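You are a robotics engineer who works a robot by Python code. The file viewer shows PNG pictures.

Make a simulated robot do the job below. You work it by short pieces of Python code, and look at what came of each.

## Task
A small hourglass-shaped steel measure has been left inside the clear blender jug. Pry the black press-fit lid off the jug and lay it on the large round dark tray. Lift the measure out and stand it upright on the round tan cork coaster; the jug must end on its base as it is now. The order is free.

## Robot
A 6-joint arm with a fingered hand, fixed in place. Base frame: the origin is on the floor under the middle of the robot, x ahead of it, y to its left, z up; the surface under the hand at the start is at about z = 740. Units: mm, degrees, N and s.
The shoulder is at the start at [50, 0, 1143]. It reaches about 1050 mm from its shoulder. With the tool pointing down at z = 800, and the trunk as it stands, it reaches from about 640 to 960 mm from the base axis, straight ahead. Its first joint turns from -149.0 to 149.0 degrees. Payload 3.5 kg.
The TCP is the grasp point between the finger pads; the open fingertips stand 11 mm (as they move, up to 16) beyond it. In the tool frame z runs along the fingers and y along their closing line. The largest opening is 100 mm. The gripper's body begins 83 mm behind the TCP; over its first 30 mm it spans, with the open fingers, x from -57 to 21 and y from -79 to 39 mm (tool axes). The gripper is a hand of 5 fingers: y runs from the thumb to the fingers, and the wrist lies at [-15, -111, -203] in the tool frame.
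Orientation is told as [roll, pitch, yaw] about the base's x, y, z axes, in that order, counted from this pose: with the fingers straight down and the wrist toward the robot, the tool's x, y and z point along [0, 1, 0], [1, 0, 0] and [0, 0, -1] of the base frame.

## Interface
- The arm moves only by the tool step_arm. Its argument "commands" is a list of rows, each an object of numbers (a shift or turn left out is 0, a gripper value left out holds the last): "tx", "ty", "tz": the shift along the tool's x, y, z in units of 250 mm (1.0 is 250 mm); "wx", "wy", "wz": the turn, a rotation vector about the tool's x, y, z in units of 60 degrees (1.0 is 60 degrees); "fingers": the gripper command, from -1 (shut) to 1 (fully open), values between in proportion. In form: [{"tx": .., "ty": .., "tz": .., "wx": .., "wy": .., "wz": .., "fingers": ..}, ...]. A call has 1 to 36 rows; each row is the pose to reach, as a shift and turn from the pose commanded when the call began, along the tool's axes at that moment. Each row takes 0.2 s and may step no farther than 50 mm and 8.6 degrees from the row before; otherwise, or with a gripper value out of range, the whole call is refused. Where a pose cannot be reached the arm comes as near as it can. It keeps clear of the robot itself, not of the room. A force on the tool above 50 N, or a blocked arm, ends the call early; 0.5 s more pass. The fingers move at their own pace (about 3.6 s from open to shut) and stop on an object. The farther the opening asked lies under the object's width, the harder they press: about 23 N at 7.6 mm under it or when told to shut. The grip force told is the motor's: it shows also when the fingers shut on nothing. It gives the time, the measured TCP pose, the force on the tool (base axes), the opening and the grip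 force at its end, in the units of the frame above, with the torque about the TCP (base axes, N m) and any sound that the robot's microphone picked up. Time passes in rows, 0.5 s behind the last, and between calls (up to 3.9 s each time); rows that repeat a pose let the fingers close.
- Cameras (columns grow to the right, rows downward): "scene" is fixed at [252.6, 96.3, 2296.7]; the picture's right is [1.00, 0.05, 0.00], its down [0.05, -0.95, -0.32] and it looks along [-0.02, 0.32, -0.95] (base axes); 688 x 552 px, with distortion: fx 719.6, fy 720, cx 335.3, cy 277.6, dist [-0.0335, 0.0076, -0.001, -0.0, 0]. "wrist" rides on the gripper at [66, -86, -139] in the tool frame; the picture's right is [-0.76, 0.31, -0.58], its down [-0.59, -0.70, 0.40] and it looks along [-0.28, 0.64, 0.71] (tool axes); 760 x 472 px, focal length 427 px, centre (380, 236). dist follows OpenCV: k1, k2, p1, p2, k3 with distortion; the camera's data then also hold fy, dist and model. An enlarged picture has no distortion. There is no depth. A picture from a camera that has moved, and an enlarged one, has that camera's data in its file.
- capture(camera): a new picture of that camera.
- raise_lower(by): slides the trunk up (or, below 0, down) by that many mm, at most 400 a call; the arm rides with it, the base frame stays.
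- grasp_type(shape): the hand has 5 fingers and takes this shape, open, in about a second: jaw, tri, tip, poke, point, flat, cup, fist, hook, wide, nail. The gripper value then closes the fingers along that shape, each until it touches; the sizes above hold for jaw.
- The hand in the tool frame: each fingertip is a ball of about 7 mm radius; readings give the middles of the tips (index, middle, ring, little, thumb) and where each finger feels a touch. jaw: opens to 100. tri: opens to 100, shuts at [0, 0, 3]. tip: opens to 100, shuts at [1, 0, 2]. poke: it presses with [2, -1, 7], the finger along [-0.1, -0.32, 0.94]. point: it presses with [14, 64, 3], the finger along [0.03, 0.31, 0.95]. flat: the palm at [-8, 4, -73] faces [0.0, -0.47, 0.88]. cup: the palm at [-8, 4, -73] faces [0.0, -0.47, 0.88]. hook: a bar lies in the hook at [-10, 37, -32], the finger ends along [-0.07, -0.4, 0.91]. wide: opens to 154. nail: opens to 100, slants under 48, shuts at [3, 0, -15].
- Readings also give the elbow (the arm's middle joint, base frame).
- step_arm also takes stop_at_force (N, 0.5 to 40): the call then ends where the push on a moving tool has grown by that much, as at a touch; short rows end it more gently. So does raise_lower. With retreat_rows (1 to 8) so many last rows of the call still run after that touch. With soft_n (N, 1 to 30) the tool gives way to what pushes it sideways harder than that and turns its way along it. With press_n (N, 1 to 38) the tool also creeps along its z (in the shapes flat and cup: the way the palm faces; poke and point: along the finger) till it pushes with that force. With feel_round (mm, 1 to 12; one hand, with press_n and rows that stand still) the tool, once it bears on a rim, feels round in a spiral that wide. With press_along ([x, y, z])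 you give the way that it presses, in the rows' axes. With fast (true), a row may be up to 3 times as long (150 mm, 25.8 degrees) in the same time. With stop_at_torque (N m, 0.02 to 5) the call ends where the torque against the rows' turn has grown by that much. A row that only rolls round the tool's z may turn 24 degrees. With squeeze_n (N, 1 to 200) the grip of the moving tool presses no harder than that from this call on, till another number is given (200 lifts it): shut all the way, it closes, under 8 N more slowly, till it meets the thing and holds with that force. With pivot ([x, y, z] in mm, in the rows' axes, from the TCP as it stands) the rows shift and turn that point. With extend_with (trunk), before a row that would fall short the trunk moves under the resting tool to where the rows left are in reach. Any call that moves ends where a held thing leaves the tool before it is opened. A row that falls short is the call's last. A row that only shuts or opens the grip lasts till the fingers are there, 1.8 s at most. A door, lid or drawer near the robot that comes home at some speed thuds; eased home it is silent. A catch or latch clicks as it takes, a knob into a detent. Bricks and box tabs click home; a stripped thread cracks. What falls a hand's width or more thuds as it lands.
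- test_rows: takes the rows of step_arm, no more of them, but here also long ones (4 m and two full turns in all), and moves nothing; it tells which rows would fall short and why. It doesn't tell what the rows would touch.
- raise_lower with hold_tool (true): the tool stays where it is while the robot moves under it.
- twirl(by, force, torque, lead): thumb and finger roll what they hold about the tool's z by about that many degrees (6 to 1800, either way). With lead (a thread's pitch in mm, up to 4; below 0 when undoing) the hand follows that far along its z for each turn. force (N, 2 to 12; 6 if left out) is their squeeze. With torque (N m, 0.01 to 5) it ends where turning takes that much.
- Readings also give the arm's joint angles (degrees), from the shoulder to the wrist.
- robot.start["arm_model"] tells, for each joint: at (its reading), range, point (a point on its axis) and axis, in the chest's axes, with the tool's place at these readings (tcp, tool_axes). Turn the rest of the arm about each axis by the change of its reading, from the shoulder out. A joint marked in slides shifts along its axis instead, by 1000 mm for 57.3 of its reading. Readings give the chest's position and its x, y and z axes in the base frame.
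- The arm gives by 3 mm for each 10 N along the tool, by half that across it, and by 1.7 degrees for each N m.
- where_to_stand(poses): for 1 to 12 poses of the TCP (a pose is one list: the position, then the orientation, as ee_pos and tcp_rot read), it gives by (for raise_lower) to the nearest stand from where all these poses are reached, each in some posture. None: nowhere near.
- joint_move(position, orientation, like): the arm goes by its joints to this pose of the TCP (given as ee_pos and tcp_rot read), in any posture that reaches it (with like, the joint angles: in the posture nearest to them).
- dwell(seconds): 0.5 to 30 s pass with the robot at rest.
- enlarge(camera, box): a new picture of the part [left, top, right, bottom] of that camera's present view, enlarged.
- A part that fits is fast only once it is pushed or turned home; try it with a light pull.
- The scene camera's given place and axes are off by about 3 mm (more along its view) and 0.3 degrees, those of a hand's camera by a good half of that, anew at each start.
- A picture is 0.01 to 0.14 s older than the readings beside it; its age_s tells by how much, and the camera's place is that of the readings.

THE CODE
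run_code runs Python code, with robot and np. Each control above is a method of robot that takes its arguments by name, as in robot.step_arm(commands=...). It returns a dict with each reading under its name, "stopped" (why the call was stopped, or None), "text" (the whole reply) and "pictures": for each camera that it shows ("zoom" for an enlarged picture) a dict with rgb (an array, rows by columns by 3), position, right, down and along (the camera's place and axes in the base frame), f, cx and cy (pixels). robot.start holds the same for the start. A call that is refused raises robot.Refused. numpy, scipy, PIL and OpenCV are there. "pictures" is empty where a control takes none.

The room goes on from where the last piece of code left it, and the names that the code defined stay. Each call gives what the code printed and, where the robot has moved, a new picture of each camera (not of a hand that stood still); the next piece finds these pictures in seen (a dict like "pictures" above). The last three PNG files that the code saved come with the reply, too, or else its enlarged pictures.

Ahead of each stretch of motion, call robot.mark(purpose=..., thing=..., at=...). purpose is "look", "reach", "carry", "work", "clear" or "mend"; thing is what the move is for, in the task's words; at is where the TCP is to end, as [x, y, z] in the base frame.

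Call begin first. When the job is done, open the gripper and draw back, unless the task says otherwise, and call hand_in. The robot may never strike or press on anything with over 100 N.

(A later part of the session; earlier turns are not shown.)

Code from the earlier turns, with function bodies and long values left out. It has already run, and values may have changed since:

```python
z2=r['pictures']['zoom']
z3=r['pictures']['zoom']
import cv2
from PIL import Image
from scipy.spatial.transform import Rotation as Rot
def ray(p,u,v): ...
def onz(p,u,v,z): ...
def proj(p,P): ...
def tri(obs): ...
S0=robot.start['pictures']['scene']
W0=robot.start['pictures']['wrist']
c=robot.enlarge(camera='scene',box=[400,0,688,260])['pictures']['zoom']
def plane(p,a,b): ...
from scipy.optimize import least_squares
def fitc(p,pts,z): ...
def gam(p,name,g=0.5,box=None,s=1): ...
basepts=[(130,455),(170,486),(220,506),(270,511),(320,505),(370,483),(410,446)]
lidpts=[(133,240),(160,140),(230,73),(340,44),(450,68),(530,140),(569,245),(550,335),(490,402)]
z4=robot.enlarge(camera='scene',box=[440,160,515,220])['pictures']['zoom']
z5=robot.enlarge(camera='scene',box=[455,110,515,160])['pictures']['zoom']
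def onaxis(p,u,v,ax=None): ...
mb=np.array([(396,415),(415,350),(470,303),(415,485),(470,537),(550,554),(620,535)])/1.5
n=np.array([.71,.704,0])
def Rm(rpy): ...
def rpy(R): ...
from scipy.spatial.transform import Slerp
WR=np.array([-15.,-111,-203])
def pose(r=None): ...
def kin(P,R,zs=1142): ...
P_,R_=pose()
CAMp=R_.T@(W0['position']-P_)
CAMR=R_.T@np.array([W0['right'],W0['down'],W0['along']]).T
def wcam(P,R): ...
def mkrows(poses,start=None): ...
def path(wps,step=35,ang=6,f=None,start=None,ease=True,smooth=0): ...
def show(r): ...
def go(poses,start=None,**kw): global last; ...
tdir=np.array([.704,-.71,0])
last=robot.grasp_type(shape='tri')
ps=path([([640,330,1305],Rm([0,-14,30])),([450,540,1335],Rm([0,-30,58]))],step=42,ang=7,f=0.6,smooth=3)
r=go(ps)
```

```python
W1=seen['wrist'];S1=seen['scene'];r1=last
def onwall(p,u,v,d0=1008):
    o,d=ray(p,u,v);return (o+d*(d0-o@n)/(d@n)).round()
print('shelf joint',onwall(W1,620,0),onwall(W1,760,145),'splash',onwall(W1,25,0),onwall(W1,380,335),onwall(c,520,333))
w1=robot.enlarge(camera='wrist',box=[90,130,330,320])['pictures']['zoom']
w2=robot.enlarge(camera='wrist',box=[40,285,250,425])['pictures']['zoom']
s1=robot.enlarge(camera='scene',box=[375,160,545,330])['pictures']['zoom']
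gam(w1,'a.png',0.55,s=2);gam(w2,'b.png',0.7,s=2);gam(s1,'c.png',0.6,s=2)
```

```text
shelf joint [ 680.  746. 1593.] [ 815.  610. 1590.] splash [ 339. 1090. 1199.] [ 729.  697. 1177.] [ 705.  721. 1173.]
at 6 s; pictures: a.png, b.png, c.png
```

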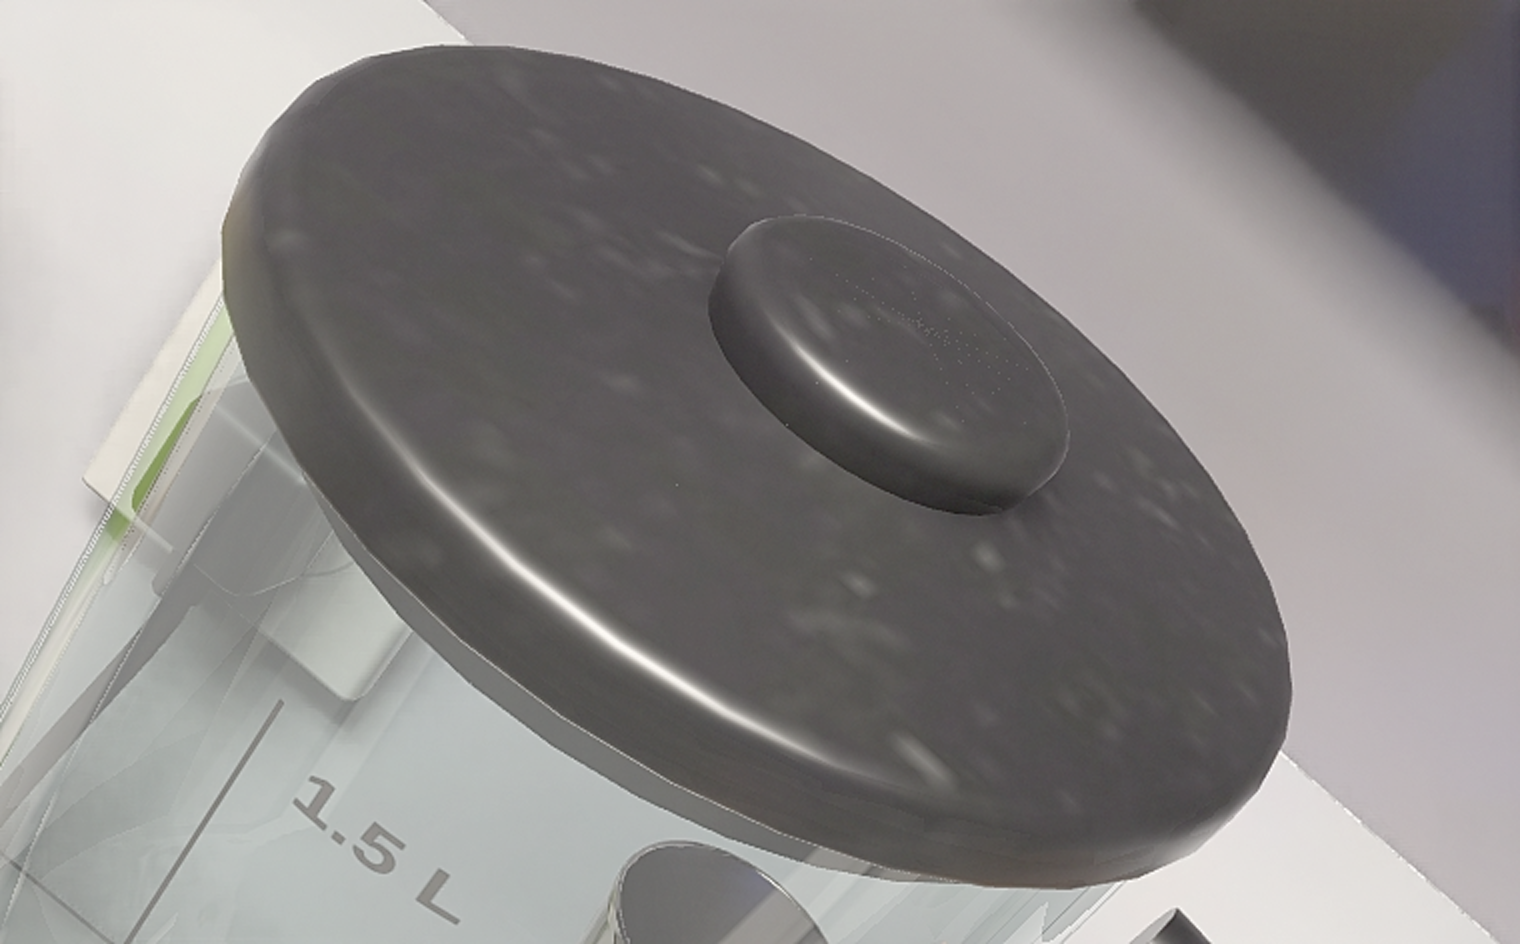

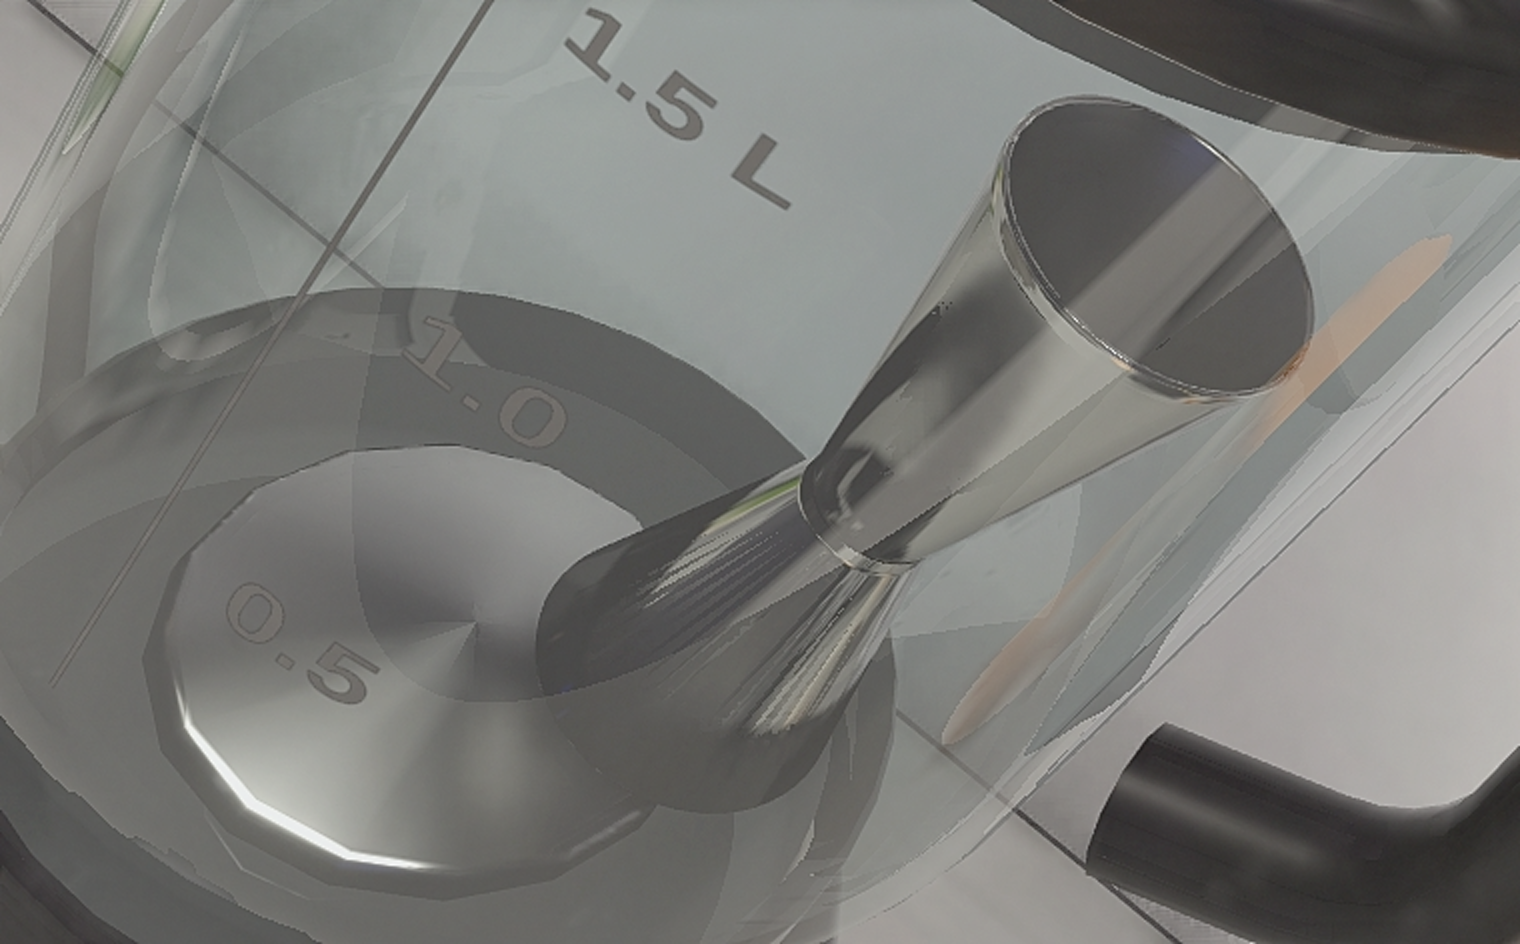

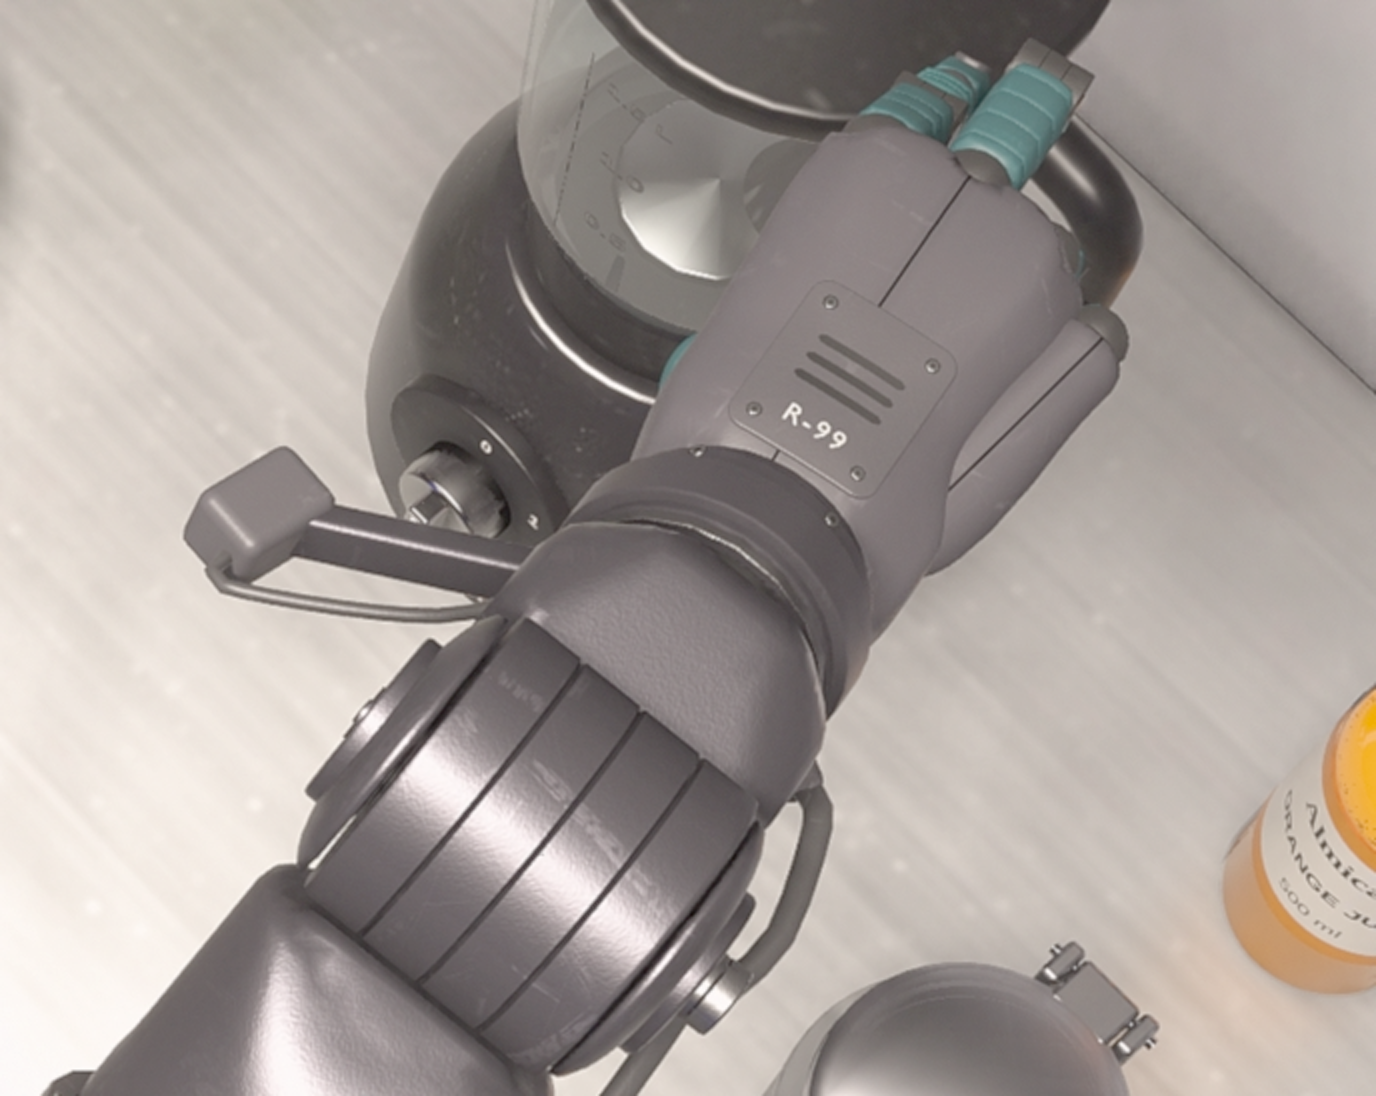

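```python
print('knob top',tri([(z5,540/1.5,380/1.5),(w1,917/2,327/2)]))
print('hub apex',tri([(z4,345/1.5,380/1.5),(w2,476/2,622/2)]))
def circ(c,r,z,N=180):
    a=np.linspace(0,2*np.pi,N,endpoint=False);return np.c_[c[0]+r*np.cos(a),c[1]+r*np.sin(a),np.full(N,z)]
def sil_res(p,pts,P3):
    h=cv2.convexHull(proj(p,P3).astype(np.float32))
    d=np.linalg.norm(P3.mean(0)-p['position'])/p['f']
    return [d*cv2.pointPolygonTest(h,(float(u),float(v)),True) for u,v in pts]
def disc(x,e=2.5):
    cx,cy,r,z0,z1=x
    return np.vstack([circ((cx,cy),r,z0),circ((cx,cy),r,z1-e),circ((cx,cy),r-e*.3,z1-e*.3),circ((cx,cy),r-e,z1)])
kw=np.array([(709,305),(725,255),(760,222),(810,214),(880,235),(950,275),(1020,340),(1062,405),(1068,445),(1040,490),(985,514),(920,503),(850,472),(780,420),(730,360)])/2
ks=np.array([(274,410),(295,305),(370,215),(520,171),(650,205),(750,295),(791,410),(755,540),(660,625),(535,656),(400,620),(305,530)])/1.5
f=least_squares(lambda x:sil_res(w1,kw,disc(x))+sil_res(z5,ks,disc(x)),[464,696,26,1267,1277],diff_step=1e-4);print('knob',f.x.round(1),np.round(f.fun,1));KN=f.x
lw=np.array([(222,240),(245,165),(318,80),(440,45),(600,68),(800,138),(1000,270),(1150,400),(1255,545),(1291,690),(1260,790),(1180,858),(1050,888),(880,868),(670,780),(450,630),(305,470),(245,365)])/2
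ls=lidpts+[(160,330),(230,400),(300,432),(365,440),(430,431)]
f=least_squares(lambda x:sil_res(w1,lw,disc(x,4))+sil_res(z2,ls,disc(x,4)),[464,696,75,1250,1262],diff_step=1e-4);print('lid',f.x.round(1),np.round(f.fun,1));LD=f.x
mt=np.array([(1001,180),(1020,120),(1085,95),(1170,120),(1250,185),(1300,255),(1314,320),(1290,378),(1230,397),(1140,370),(1060,305),(1015,240)])/2
mbw=np.array([(537,640),(555,580),(552,705),(600,770),(660,805),(720,813),(780,795),(820,750)])/2
for z in (1065,1070,1075,1080): print(z,fitc(w2,mbw,z)[:2],fitc(z4,mb,z)[:2])
for z in (1165,1170,1175,1180,1185,1190): print(z,fitc(w2,mt,z))
```

```text
knob top (array([ 461.69772078,  690.35405247, 1286.86380482]), [0.2621393999783518, 0.26213939997831803])
hub apex (array([ 464.54060449,  696.54083298, 1073.75549715]), [0.6676127026240042, 0.6676127026240233])
knob [ 462.2  690.4   25.  1276.5 1286.1] [ 0.1 -0.8 -0.5 -0.4 -0.2 -0.1  0.3  0.2 -0.7 -1.  -0.2 -0.2 -0.4 -0.3
  0.   0.7 -0.  -0.1  0.2  0.6  0.6  0.1 -0.1  0.6  0.4  0.4  0.6]
lid [ 461.7  690.1   74.6 1260.1 1272.6] [-1.1 -2.1 -1.8 -0.7  0.4 -0.3  0.6 -0.3 -0.6 -0.9 -2.2 -1.3 -0.8 -1.
 -0.4 -0.3 -0.1 -0.5  1.7  1.7  1.3  0.7 -0.1  1.4  0.8 -0.3  0.6  1.9
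  2.   1.4  1.3  0.9]
1065 (array([495.5, 696.3]), np.float64(20.4)) (array([492.2, 696.3]), np.float64(19.8))
1070 (array([493. , 692.9]), np.float64(20.1)) (array([491.2, 693.9]), np.float64(19.8))
1075 (array([490.4, 689.4]), np.float64(19.8)) (array([490.3, 691.4]), np.float64(19.7))
1080 (array([487.9, 685.9]), np.float64(19.5)) (array([489.3, 689. ]), np.float64(19.6))
1165 (array([503.8, 688.9]), np.float64(21.3), array([-0.6,  1.6,  2.4,  0.3, -2.5, -1.9, -0.1,  2. ,  2. , -0. , -2.1,
       -1.8]))
1170 (array([500.1, 684.1]), np.float64(20.9), array([-0.6,  1.6,  2.3,  0.3, -2.5, -1.9, -0.1,  1.9,  2. , -0. , -2. ,
       -1.8]))
1175 (array([496.4, 679.4]), np.float64(20.4), array([-0.6,  1.5,  2.3,  0.3, -2.4, -1.8, -0.1,  1.9,  1.9, -0. , -2. ,
       -1.7]))
1180 (array([492.7, 674.7]), np.float64(20.0), array([-0.6,  1.5,  2.2,  0.3, -2.4, -1.8, -0.1,  1.9,  1.9, -0. , -1.9,
       -1.7]))
1185 (array([489., 670.]), np.float64(19.6), array([-0.6,  1.5,  2.2,  0.3, -2.3, -1.7, -0.1,  1.8,  1.8, -0. , -1.9,
       -1.7]))
1190 (array([485.3, 665.3]), np.float64(19.2), array([-0.6,  1.5,  2.1,  0.3, -2.3, -1.7, -0.1,  1.8,  1.8, -0. , -1.9,
       -1.6]))
at 6 s; pictures: none, as the robot has not moved
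```

```python
def adj(p,dp,dr):
    q=dict(p);M=Rot.from_rotvec(np.radians(dr)).as_matrix()
    q['position']=p['position']+dp
    for k in('right','down','along'): q[k]=M@p[k]
    return q
def pr(p,uv,X):
    d=np.linalg.norm(np.array(X)-p['position'])/p['f'];return list((proj(p,np.array(X,float))[0]-uv)*d)
def res(x):
    s=lambda p:adj(p,x[0:3],x[3:6]);w=lambda p:adj(p,x[6:9],x[9:12])
    cx,cy,zk,zh,rb,zc=x[12:18]
    r=pr(s(z5),(540/1.5,380/1.5),(cx,cy,zk))+pr(w(w1),(917/2,327/2),(cx,cy,zk))+pr(s(z4),(345/1.5,380/1.5),(cx,cy,zh))+pr(w(w2),(476/2,622/2),(cx,cy,zh))
    r+=[np.linalg.norm(onz(s(z3),u,v,zc)[:2]-[cx,cy])-rb for u,v in basepts]
    return np.r_[np.array(r)/.4,x[0:3]/3,x[3:6]/.3,x[6:9]/1.7,x[9:12]/.25,(zc-903)/15]
f=least_squares(res,np.r_[np.zeros(12),463,692,1285,1075,84,900]);print(f.x.round(2),f.cost)
cov=np.linalg.inv(f.jac.T@f.jac);print(np.sqrt(np.diag(cov)).round(2));CAL=f.x
sc=lambda p:adj(p,CAL[0:3],CAL[3:6]);wc=lambda p:adj(p,CAL[6:9],CAL[9:12])
def mcirc(x,h,r):
    M=Rot.from_rotvec(np.radians([x[3],x[4],0])).as_matrix();return circ((0,0),r,h)@M.T+x[:3]
ww=np.array([(798,495),(808,525),(835,555),(870,572),(905,573)])/2
ws=np.array([(555,320),(572,352),(600,372),(635,379),(665,370)])/1.5
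def mres(x):
    B=mcirc(x,0,x[5]);Wm=mcirc(x,x[6],x[7]);T=mcirc(x,x[8],x[9])
    return sil_res(wc(w2),mbw,B)+sil_res(sc(z4),mb,B)+sil_res(wc(w2),ww,Wm)+sil_res(sc(z4),ws,Wm)+sil_res(wc(w2),mt,T)
x0=np.array([490,690,1075,-2,3,20,45,10,95,21.])
f=least_squares(lambda d:mres(x0+d-100),np.full(10,100.),diff_step=1e-3);MS=x0+f.x-100;print(MS.round(1),np.round(f.fun,1));print('top',mcirc(MS,MS[8],0)[0])
```

```text
[ 2.10000e-01 -5.40000e-01  9.00000e-02 -1.30000e-01  2.20000e-01
 -4.00000e-02 -7.00000e-02  1.70000e-01 -2.30000e-01  2.00000e-02
  2.00000e-02  2.00000e-02  4.57350e+02  6.84120e+02  1.29023e+03
  1.09064e+03  8.38500e+01  9.18760e+02] 3.871850951267913
[2.54 2.8  2.95 0.13 0.1  0.24 1.62 1.66 1.67 0.22 0.16 0.24 2.26 2.75
 2.4  3.73 0.81 4.76]
[ 4.8230e+02  6.7990e+02  1.0881e+03 -4.0000e-01  9.7000e+00  1.9100e+01
  3.3700e+01  9.0000e+00  8.7100e+01  2.2000e+01] [ 0.3 -0.3  0.5 -0.  -0.3 -0.2 -0.   0.1  0.1  0.4 -0.2 -0.5 -0.4  0.4
  0.1 -0.1 -0.1  0.  -0.  -0.3 -0.2  0.1  0.3  0.3  0.   0.   0.1 -0.
 -0.   0.2 -0.2 -0.1  0.   0.1  0.   0.  -0.2]
top [ 496.8895268   680.46632051 1173.97357223]
at 6 s; pictures: none, as the robot has not moved
```

```python
w3=robot.enlarge(camera='wrist',box=[175,162,302,241])['pictures']['zoom']
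im=np.clip((w3['rgb'].astype(float)-5)*3.5,0,255).astype(np.uint8);Image.fromarray(cv2.resize(im,None,fx=2,fy=2,interpolation=cv2.INTER_CUBIC)).save('a.png')
im=np.clip((w1['rgb'].astype(float)-5)*3,0,255).astype(np.uint8);im=cv2.resize(im,None,fx=2,fy=2,interpolation=cv2.INTER_CUBIC)
def lidm(x):
    cx,cy,r,z0,z1,r2,z2=x
    return np.vstack([circ((cx,cy),r,z0),circ((cx,cy),r,z1),circ((cx,cy),r2,z2)])
x0=np.array([458,685,74,1263,1272,70,1276.])
f=least_squares(lambda d:sil_res(wc(w1),lw,lidm(x0+d-100))+sil_res(sc(z2),ls,lidm(x0+d-100)),np.full(7,100.),diff_step=1e-3);x=x0+f.x-100;print(x.round(1),np.round(f.fun,1))
for u,v in proj(wc(w1),lidm(x))*2: cv2.circle(im,(int(u),int(v)),1,(255,0,0),-1)
Image.fromarray(im).save('b.png')
def tilt(P,x,c): return (P-c)@Rot.from_rotvec(np.radians([x[0],x[1],0])).as_matrix().T+c
x0=np.r_[x0,0,0]
g=lambda x:tilt(lidm(x[:7]),x[7:],np.array([458,685,1270]))
f=least_squares(lambda d:sil_res(wc(w1),lw,g(x0+d-100))+sil_res(sc(z2),ls,g(x0+d-100)),np.full(9,100.),diff_step=1e-3);x=x0+f.x-100;print(x.round(1),np.round(f.fun,1))
```

```text
[ 457.4  683.    72.9 1264.7 1274.8   74.  1270. ] [-0.7 -0.3 -0.6 -0.2  0.4 -0.4  0.4 -0.3 -0.3  0.2 -0.5 -0.5 -0.2 -0.5
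  0.   0.   0.2 -0.1  0.4  0.5  0.4 -0.1 -0.6  1.1  0.4 -0.1 -0.3  0.4
  0.9  0.4  0.3 -0.1]
[ 4.5750e+02  6.8310e+02  7.2700e+01  1.2637e+03  1.2754e+03  7.4000e+01
  1.2695e+03 -6.0000e-01  4.0000e-01] [-0.7 -0.3 -0.5  0.1  0.5 -0.5  0.2 -0.4 -0.3  0.4 -0.5 -0.5 -0.  -0.5
 -0.  -0.   0.3 -0.   0.3  0.5  0.4 -0.1 -0.8  1.   0.4  0.  -0.3  0.3
  0.7  0.3  0.3 -0.1]
at 6 s; pictures: a.png, b.png
```

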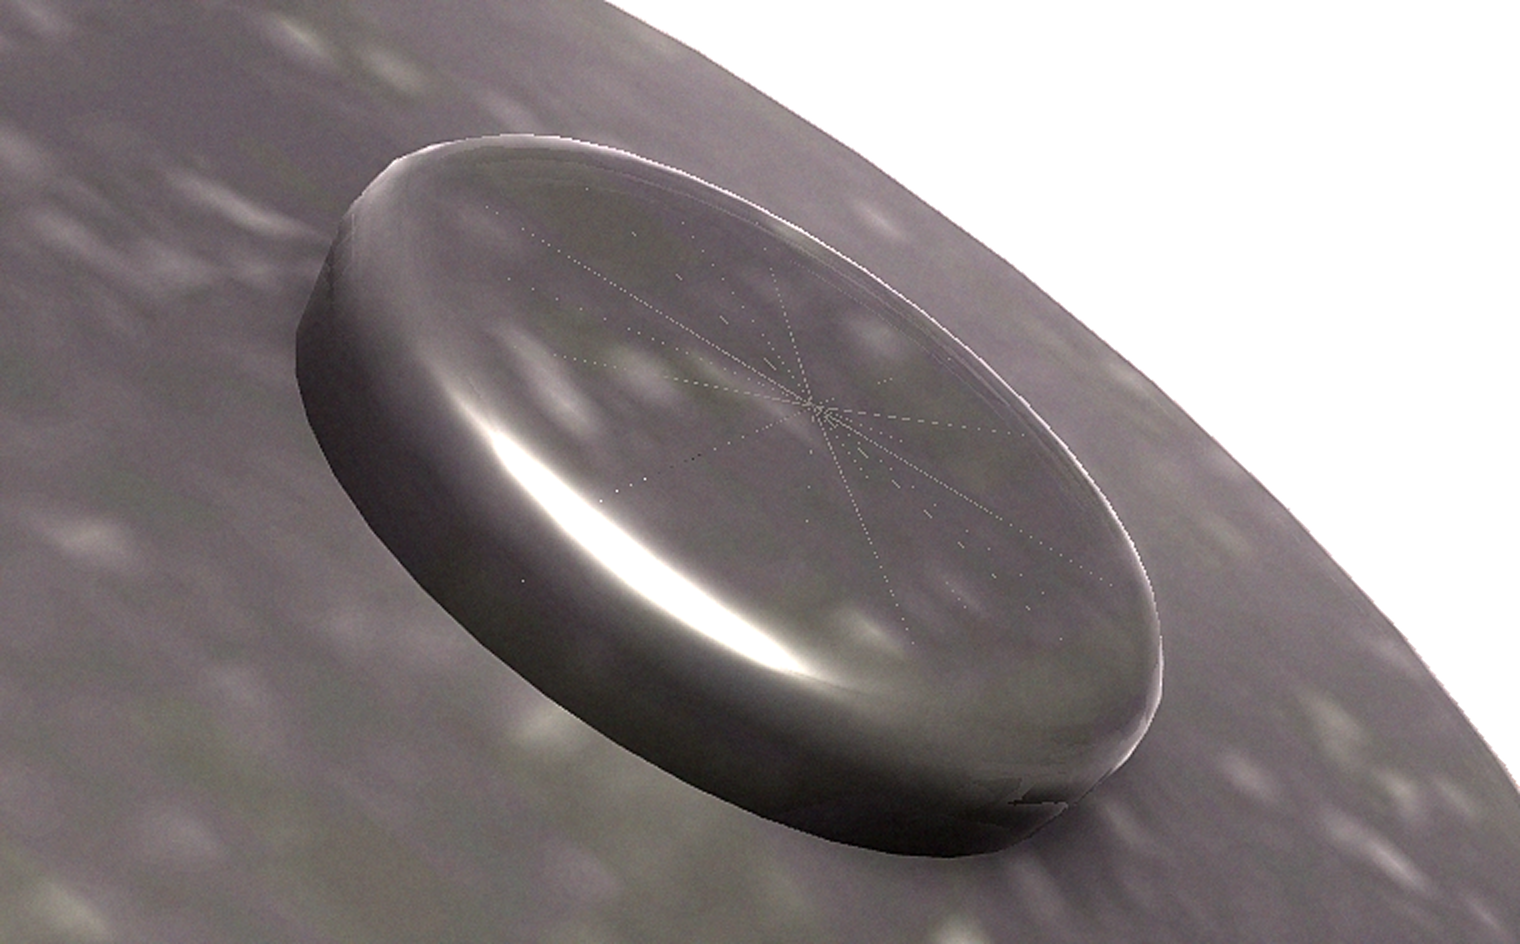

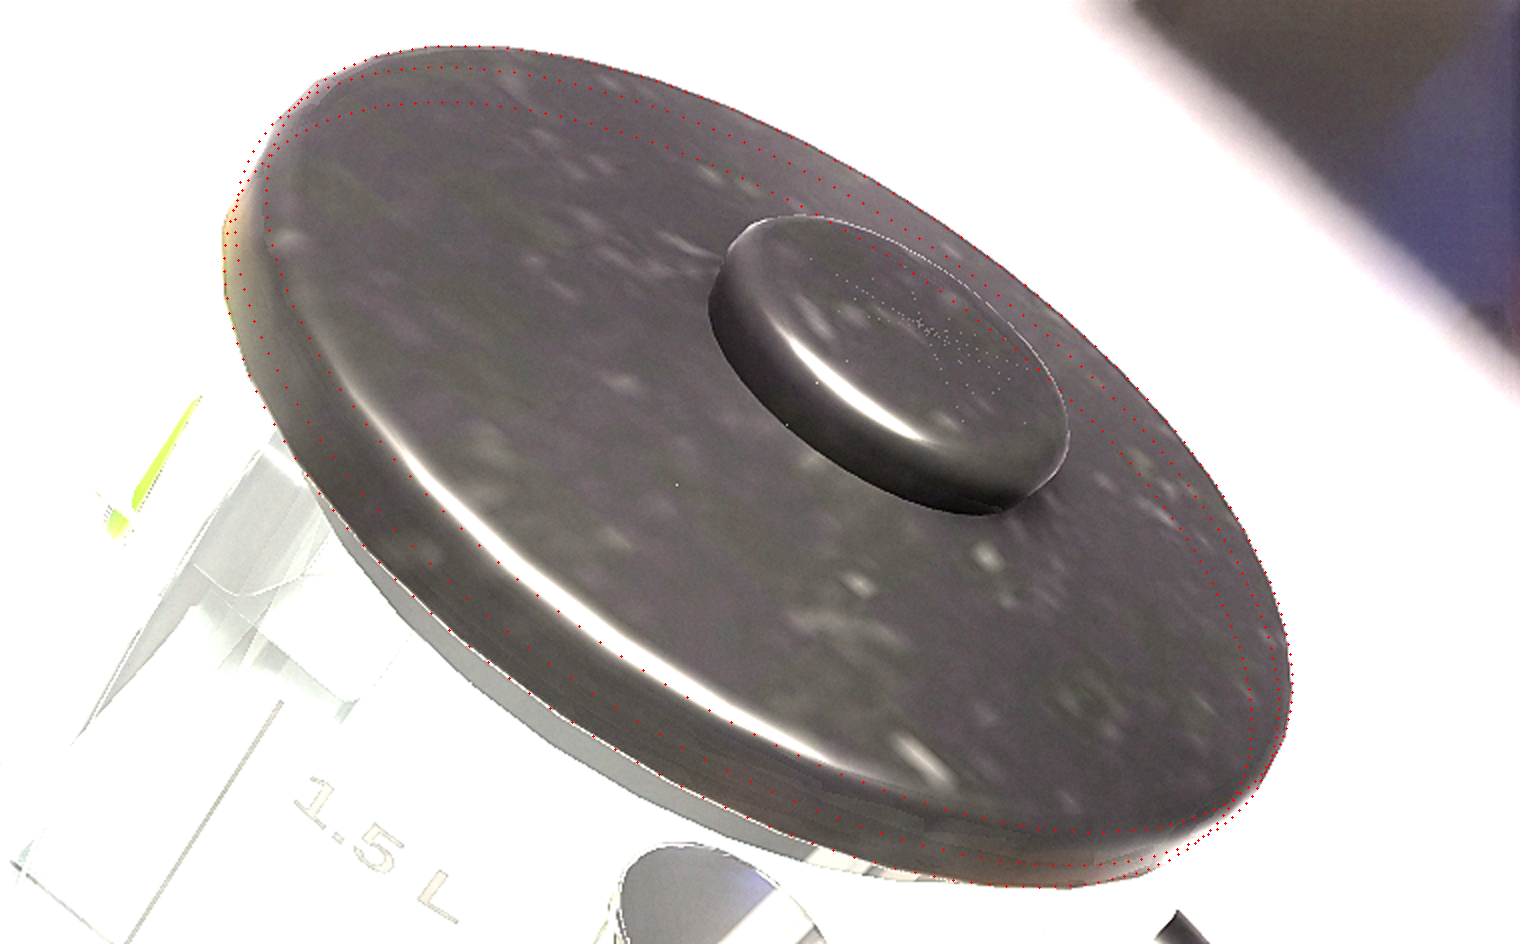

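```python
robot.mark(purpose='reach',thing='black press-fit lid',at=[458,685,1290])
ps=path([([457,672,1335],Rm([0,-3,58])),([458,685,1316],Rm([0,0,58]))],step=28,ang=6,f=0.42,smooth=1.5)
r=go(ps)
```

```text
{'stopped': None, 'clock': 7.4, 'ee_pos': [456.9, 685.6, 1313.5], 'tcp_rot': [0.2, 0.1, 57.7], 'ft_force': [-0.5, -0.2, 1.2], 'wrist_torque': [-0.02, 0.0, 0.0], 'gripper_width': 70.7, 'grip_force': 0.0, 'shape': 'tri', 'fingertips': [[8.7, 41.4, 3.8], [-9.0, 41.8, 4.3], [-23.5, -17.2, -41.3], [-34.0, -15.8, -47.4], [-0.3, -42.9, 3.1]], 'joint angles': [-58.0, 118.8, 0.0, 17.2, 0.0, -81.7, 0.3], "joints allow a turn about the tool's z of": [50.0, -40.0], 'trunk travel left (down, up)': [-638.0, 72.0], 'chest position': [-0.4, 3.0, 1142.7]}
at 7 s; pictures: scene, wrist
```

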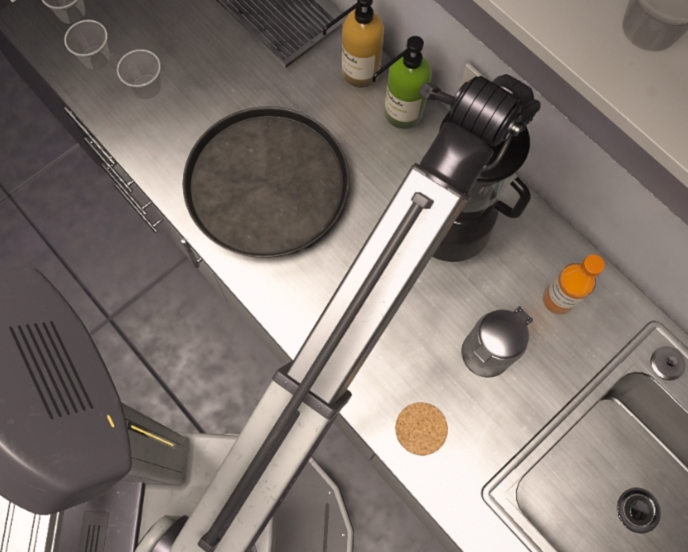

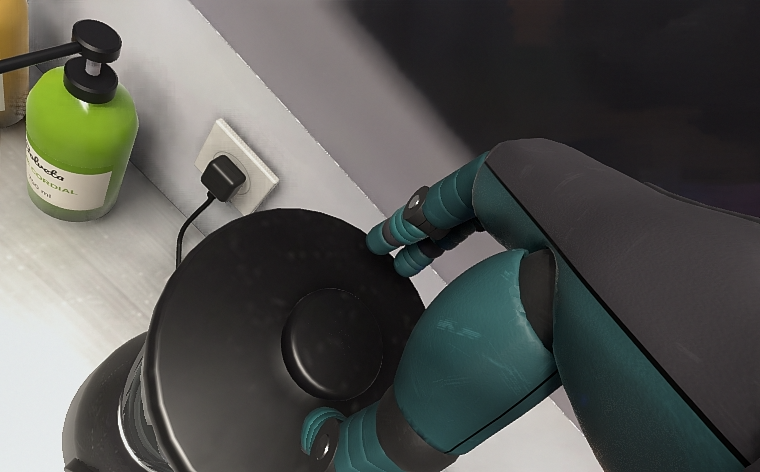

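```python
W2=seen['wrist'];S2=seen['scene'];r2=last
rr=robot.enlarge(camera='wrist',box=[250,280,440,410]);w4=rr['pictures']['zoom'];print(rr['ee_pos'] if 'ee_pos' in rr else None)
im=np.clip((w4['rgb'].astype(float)-5)*3.5,0,255).astype(np.uint8);Image.fromarray(cv2.resize(im,None,fx=2,fy=2,interpolation=cv2.INTER_CUBIC)).save('a.png')
print(proj(w4,[457.4,684.1,1290.2])*2)
P,R=pose();print(proj(W2,[P+R@np.array(t) for t in last['fingertips']]))
print(R.T@(W2['position']-P), W2['position'],w4['position'],W1['position'],w3['position'])
s2=robot.enlarge(camera='scene',box=[410,60,560,200])['pictures']['zoom'];gam(s2,'b.png',0.55,s=2)
```

```text
None
[[712.43569666 410.27452545]]
[[376.02088027 238.84726734]
 [403.49855752 260.16921714]
 [473.39195536 368.3719481 ]
 [510.08653502 377.25564435]
 [321.30728703 424.41860205]]
[  64.99672861  -86.09941226 -140.62391859] [ 356.5  647.5 1454.5] [ 356.5  647.5 1454.5] [ 319.1  452.5 1415.3] [ 319.1  452.5 1415.3]
at 7 s; pictures: a.png, b.png
```

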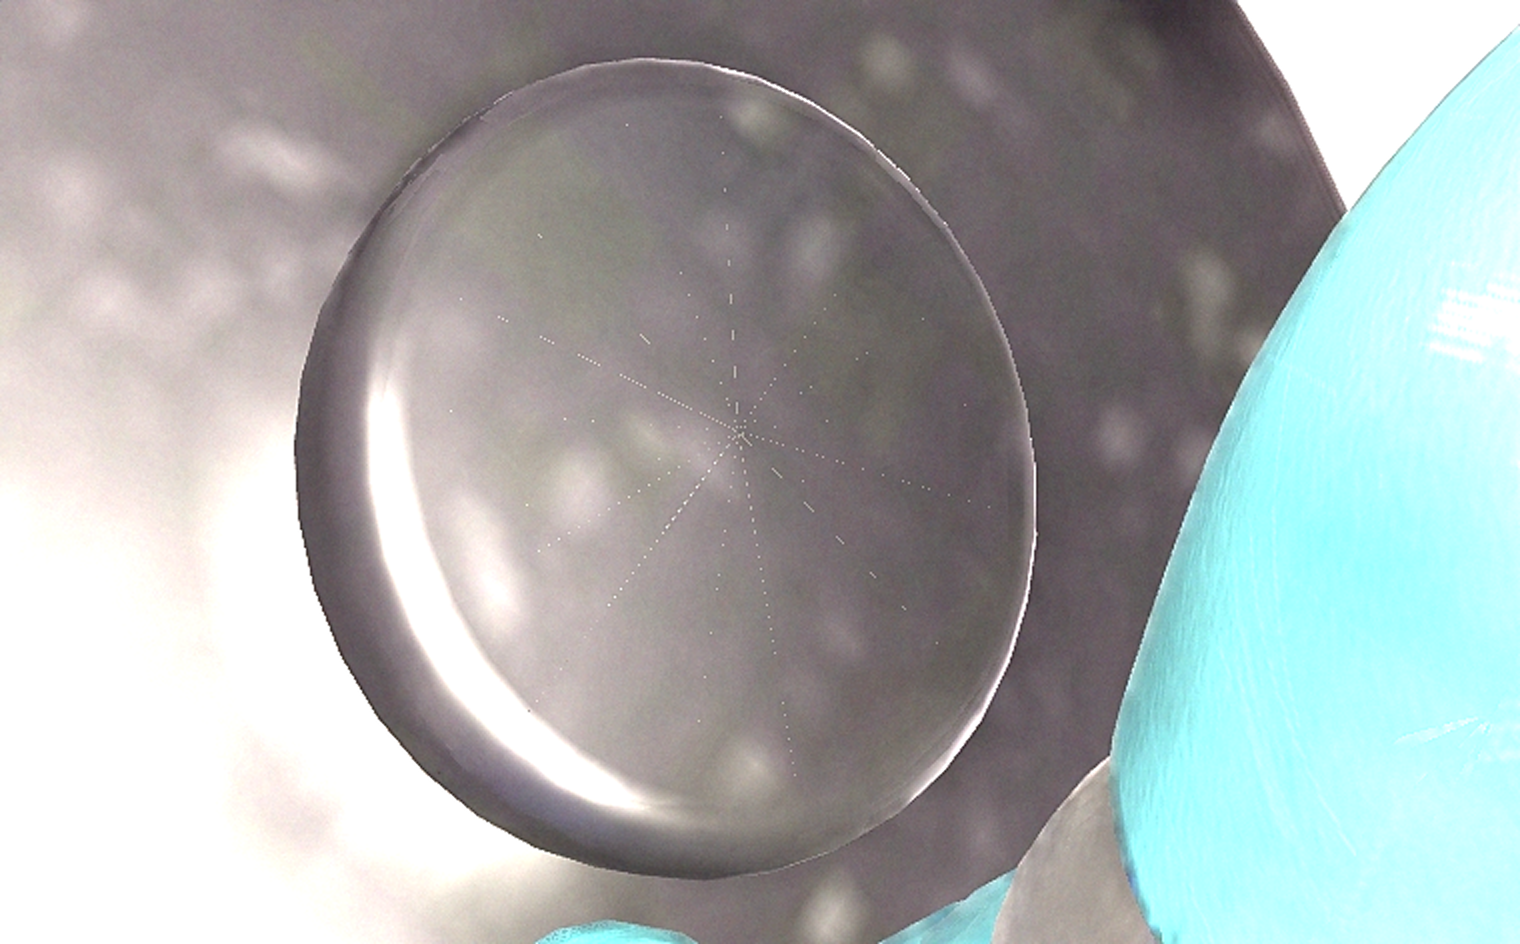

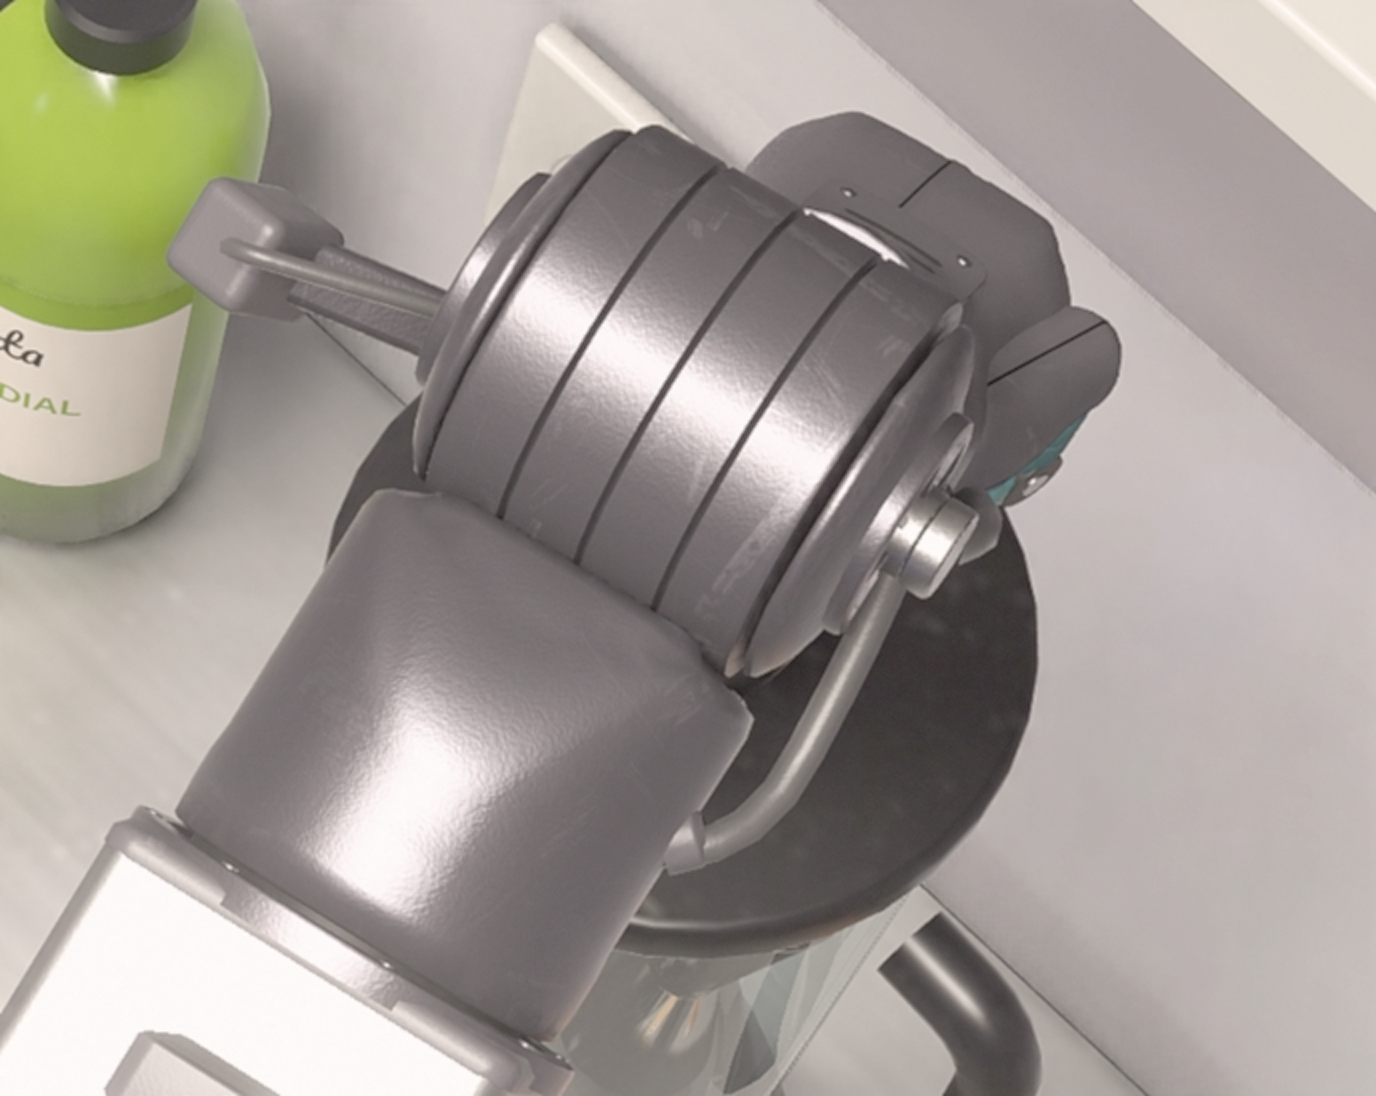

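```python
print(tri([(w4,740/2,434/2),(w3,818/2,410/2)]))
print('socket corner',tri([(W2,220,118),(c,217,136)]),tri([(W2,220,118),(sc(c),217,136)]))
w5=robot.enlarge(camera='wrist',box=[330,200,457,279])['pictures']['zoom']
P,R=pose();im=(255*(w5['rgb']/255.)**.6).astype(np.uint8).copy()
for t in last['fingertips']:
    X=P+R@np.array(t);u,v=proj(w5,X)[0];cv2.circle(im,(int(u),int(v)),int(7*w5['f']/np.linalg.norm(X-w5['position'])),(255,0,0),1)
Image.fromarray(im).save('a.png')
w6=robot.enlarge(camera='wrist',box=[270,390,397,469])['pictures']['zoom']
im=(255*(w6['rgb']/255.)**.6).astype(np.uint8).copy()
for t in last['fingertips']:
    X=P+R@np.array(t);u,v=proj(w6,X)[0];cv2.circle(im,(int(u),int(v)),int(7*w6['f']/((X-w6['position'])@w6['along'])),(255,0,0),1)
Image.fromarray(im).save('b.png')
```

```text
(array([ 458.07086472,  682.35041519, 1291.53370561]), [0.2265130824429923, 0.22651308244310397])
socket corner (array([ 470.5991024 ,  972.48679727, 1073.50224879]), [0.09855495730016896, 0.09855495730037135]) (array([ 459.56004905,  940.57122102, 1110.72800101]), [0.09030889531472376, 0.09030889531455447])
at 7 s; pictures: a.png, b.png
```

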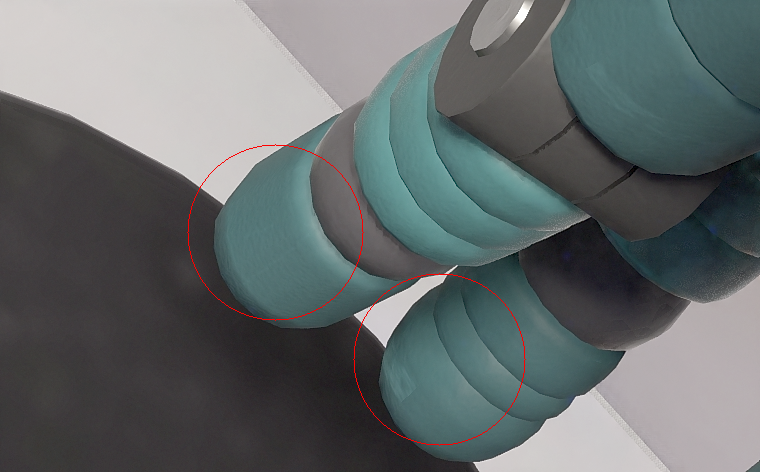

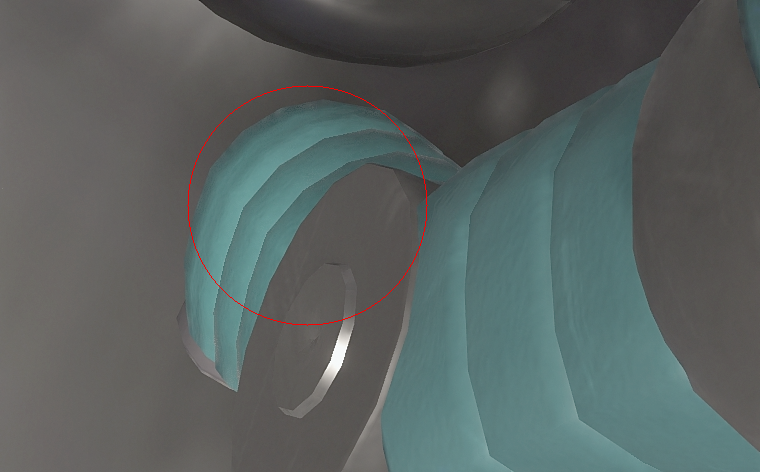

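```python
robot.mark(purpose='reach',thing='black press-fit lid',at=[457.3,683.8,1290])
Rk=Rm([0,-0.8,58])
ps=[([457.3,683.8,z],Rk,0.27) for z in (1308,1302,1297,1294,1292,1290,1288,1286,1284)]
r=go(ps,stop_at_force=3)
```

```text
{'stopped': "stopped in row 9: the force on the tool changed by as much as was asked; the commanded pose now lies on the row's line, as far along as the tool got", 'clock': 9.8, 'ee_pos': [458.9, 683.1, 1289.3], 'tcp_rot': [-0.1, -0.7, 58.2], 'ft_force': [0.2, -0.4, 1.2], 'wrist_torque': [-0.01, 0.0, -0.01], 'gripper_width': 63.8, 'grip_force': 0.0, 'shape': 'tri', 'fingertips': [[9.1, 38.9, 4.7], [-8.5, 38.3, 4.0], [-23.5, -17.2, -41.3], [-33.5, -16.1, -48.9], [1.0, -40.1, 2.7]], 'joint angles': [-57.8, 117.2, 0.0, 16.4, 0.3, -79.4, -0.4], "joints allow a turn about the tool's z of": [60.0, -50.0], 'trunk travel left (down, up)': [-638.0, 72.0], 'chest position': [-0.4, 2.8, 1142.7], 'stopped in row 9': "the force on the tool changed by as much as was asked; the commanded pose now lies on the row's line, as far along as the tool got"}
at 10 s; pictures: scene, wrist
```

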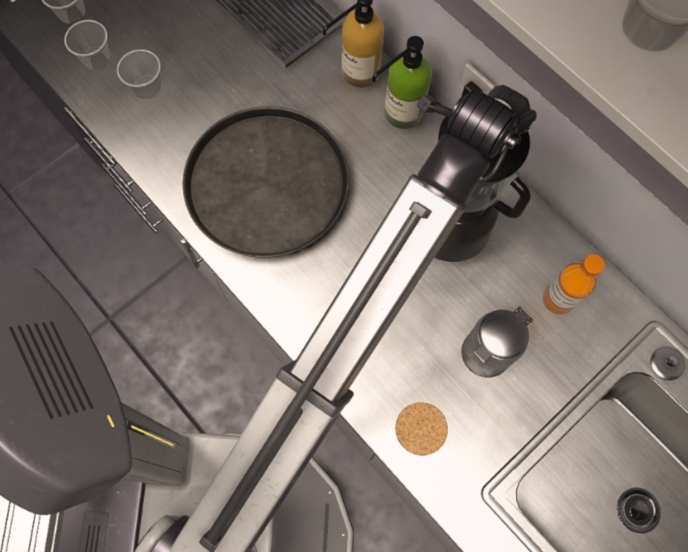

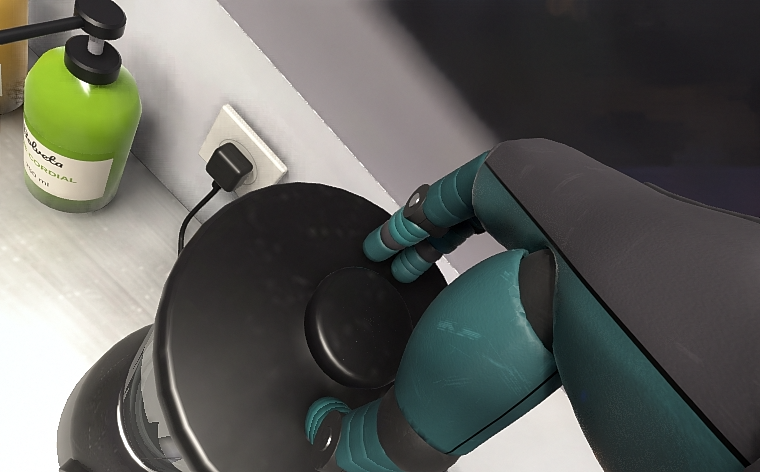

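```python
last=robot.step_arm(commands=[dict(tx=1.0/250,fingers=-1)]*4,press_n=2);show(last)
print(last['text'])
s3=robot.enlarge(camera='scene',box=[410,150,540,270])['pictures']['zoom']
```

```text
{'stopped': None, 'clock': 12.4, 'ee_pos': [457.4, 684.7, 1290.6], 'tcp_rot': [-0.2, -0.8, 58.1], 'ft_force': [1.0, -0.4, 2.0], 'mean force': [0.65, 0.6, 2.55], 'wrist_torque': [-0.04, -0.03, 0.02], 'gripper_width': 41.1, 'grip_force': 23.1, 'shape': 'tri', 'fingertips': [[10.9, 28.7, 4.3], [-9.1, 28.8, 4.6], [-23.4, -19.7, -53.1], [-32.3, -16.9, -61.6], [-1.3, -29.3, 2.6]], 'touch': [[7.0, 25.2, 3.8], [-6.6, 25.6, 4.0], None, None, [0.4, -25.2, 3.1]], 'joint angles': [-57.9, 117.2, 0.0, 16.3, 0.2, -79.4, -0.3], "joints allow a turn about the tool's z of": [60.0, -50.0], 'trunk travel left (down, up)': [-638.0, 72.0], 'chest position': [-0.4, 2.8, 1142.7]}
clock: 12.4
ee_pos: [457.4, 684.7, 1290.6]
tcp_rot: [-0.2, -0.8, 58.1]
ft_force: [1.0, -0.4, 2.0]
mean force: [0.65, 0.6, 2.55]
wrist_torque: [-0.04, -0.03, 0.02]
gripper_width: 41.1
grip_force: 23.1
shape: tri
fingertips: [[10.9, 28.7, 4.3], [-9.1, 28.8, 4.6], [-23.4, -19.7, -53.1], [-32.3, -16.9, -61.6], [-1.3, -29.3, 2.6]]
touch: [[7.0, 25.2, 3.8], [-6.6, 25.6, 4.0], -, -, [0.4, -25.2, 3.1]]
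joint angles: [-57.9, 117.2, 0.0, 16.3, 0.2, -79.4, -0.3]
elbow: [364.9, 501.9, 1447.2]
joints allow a turn about the tool's z of: [60.0, -50.0]
trunk travel left (down, up): [-638.0, 72.0]
chest position: [-0.4, 2.8, 1142.7]
chest axes: [[1.0, 0.0, 0.0011], [0.0, 1.0, -0.002], [-0.0011, 0.002, 1.0]]
at 12 s; pictures: scene, wrist, 040_zoom.png
```

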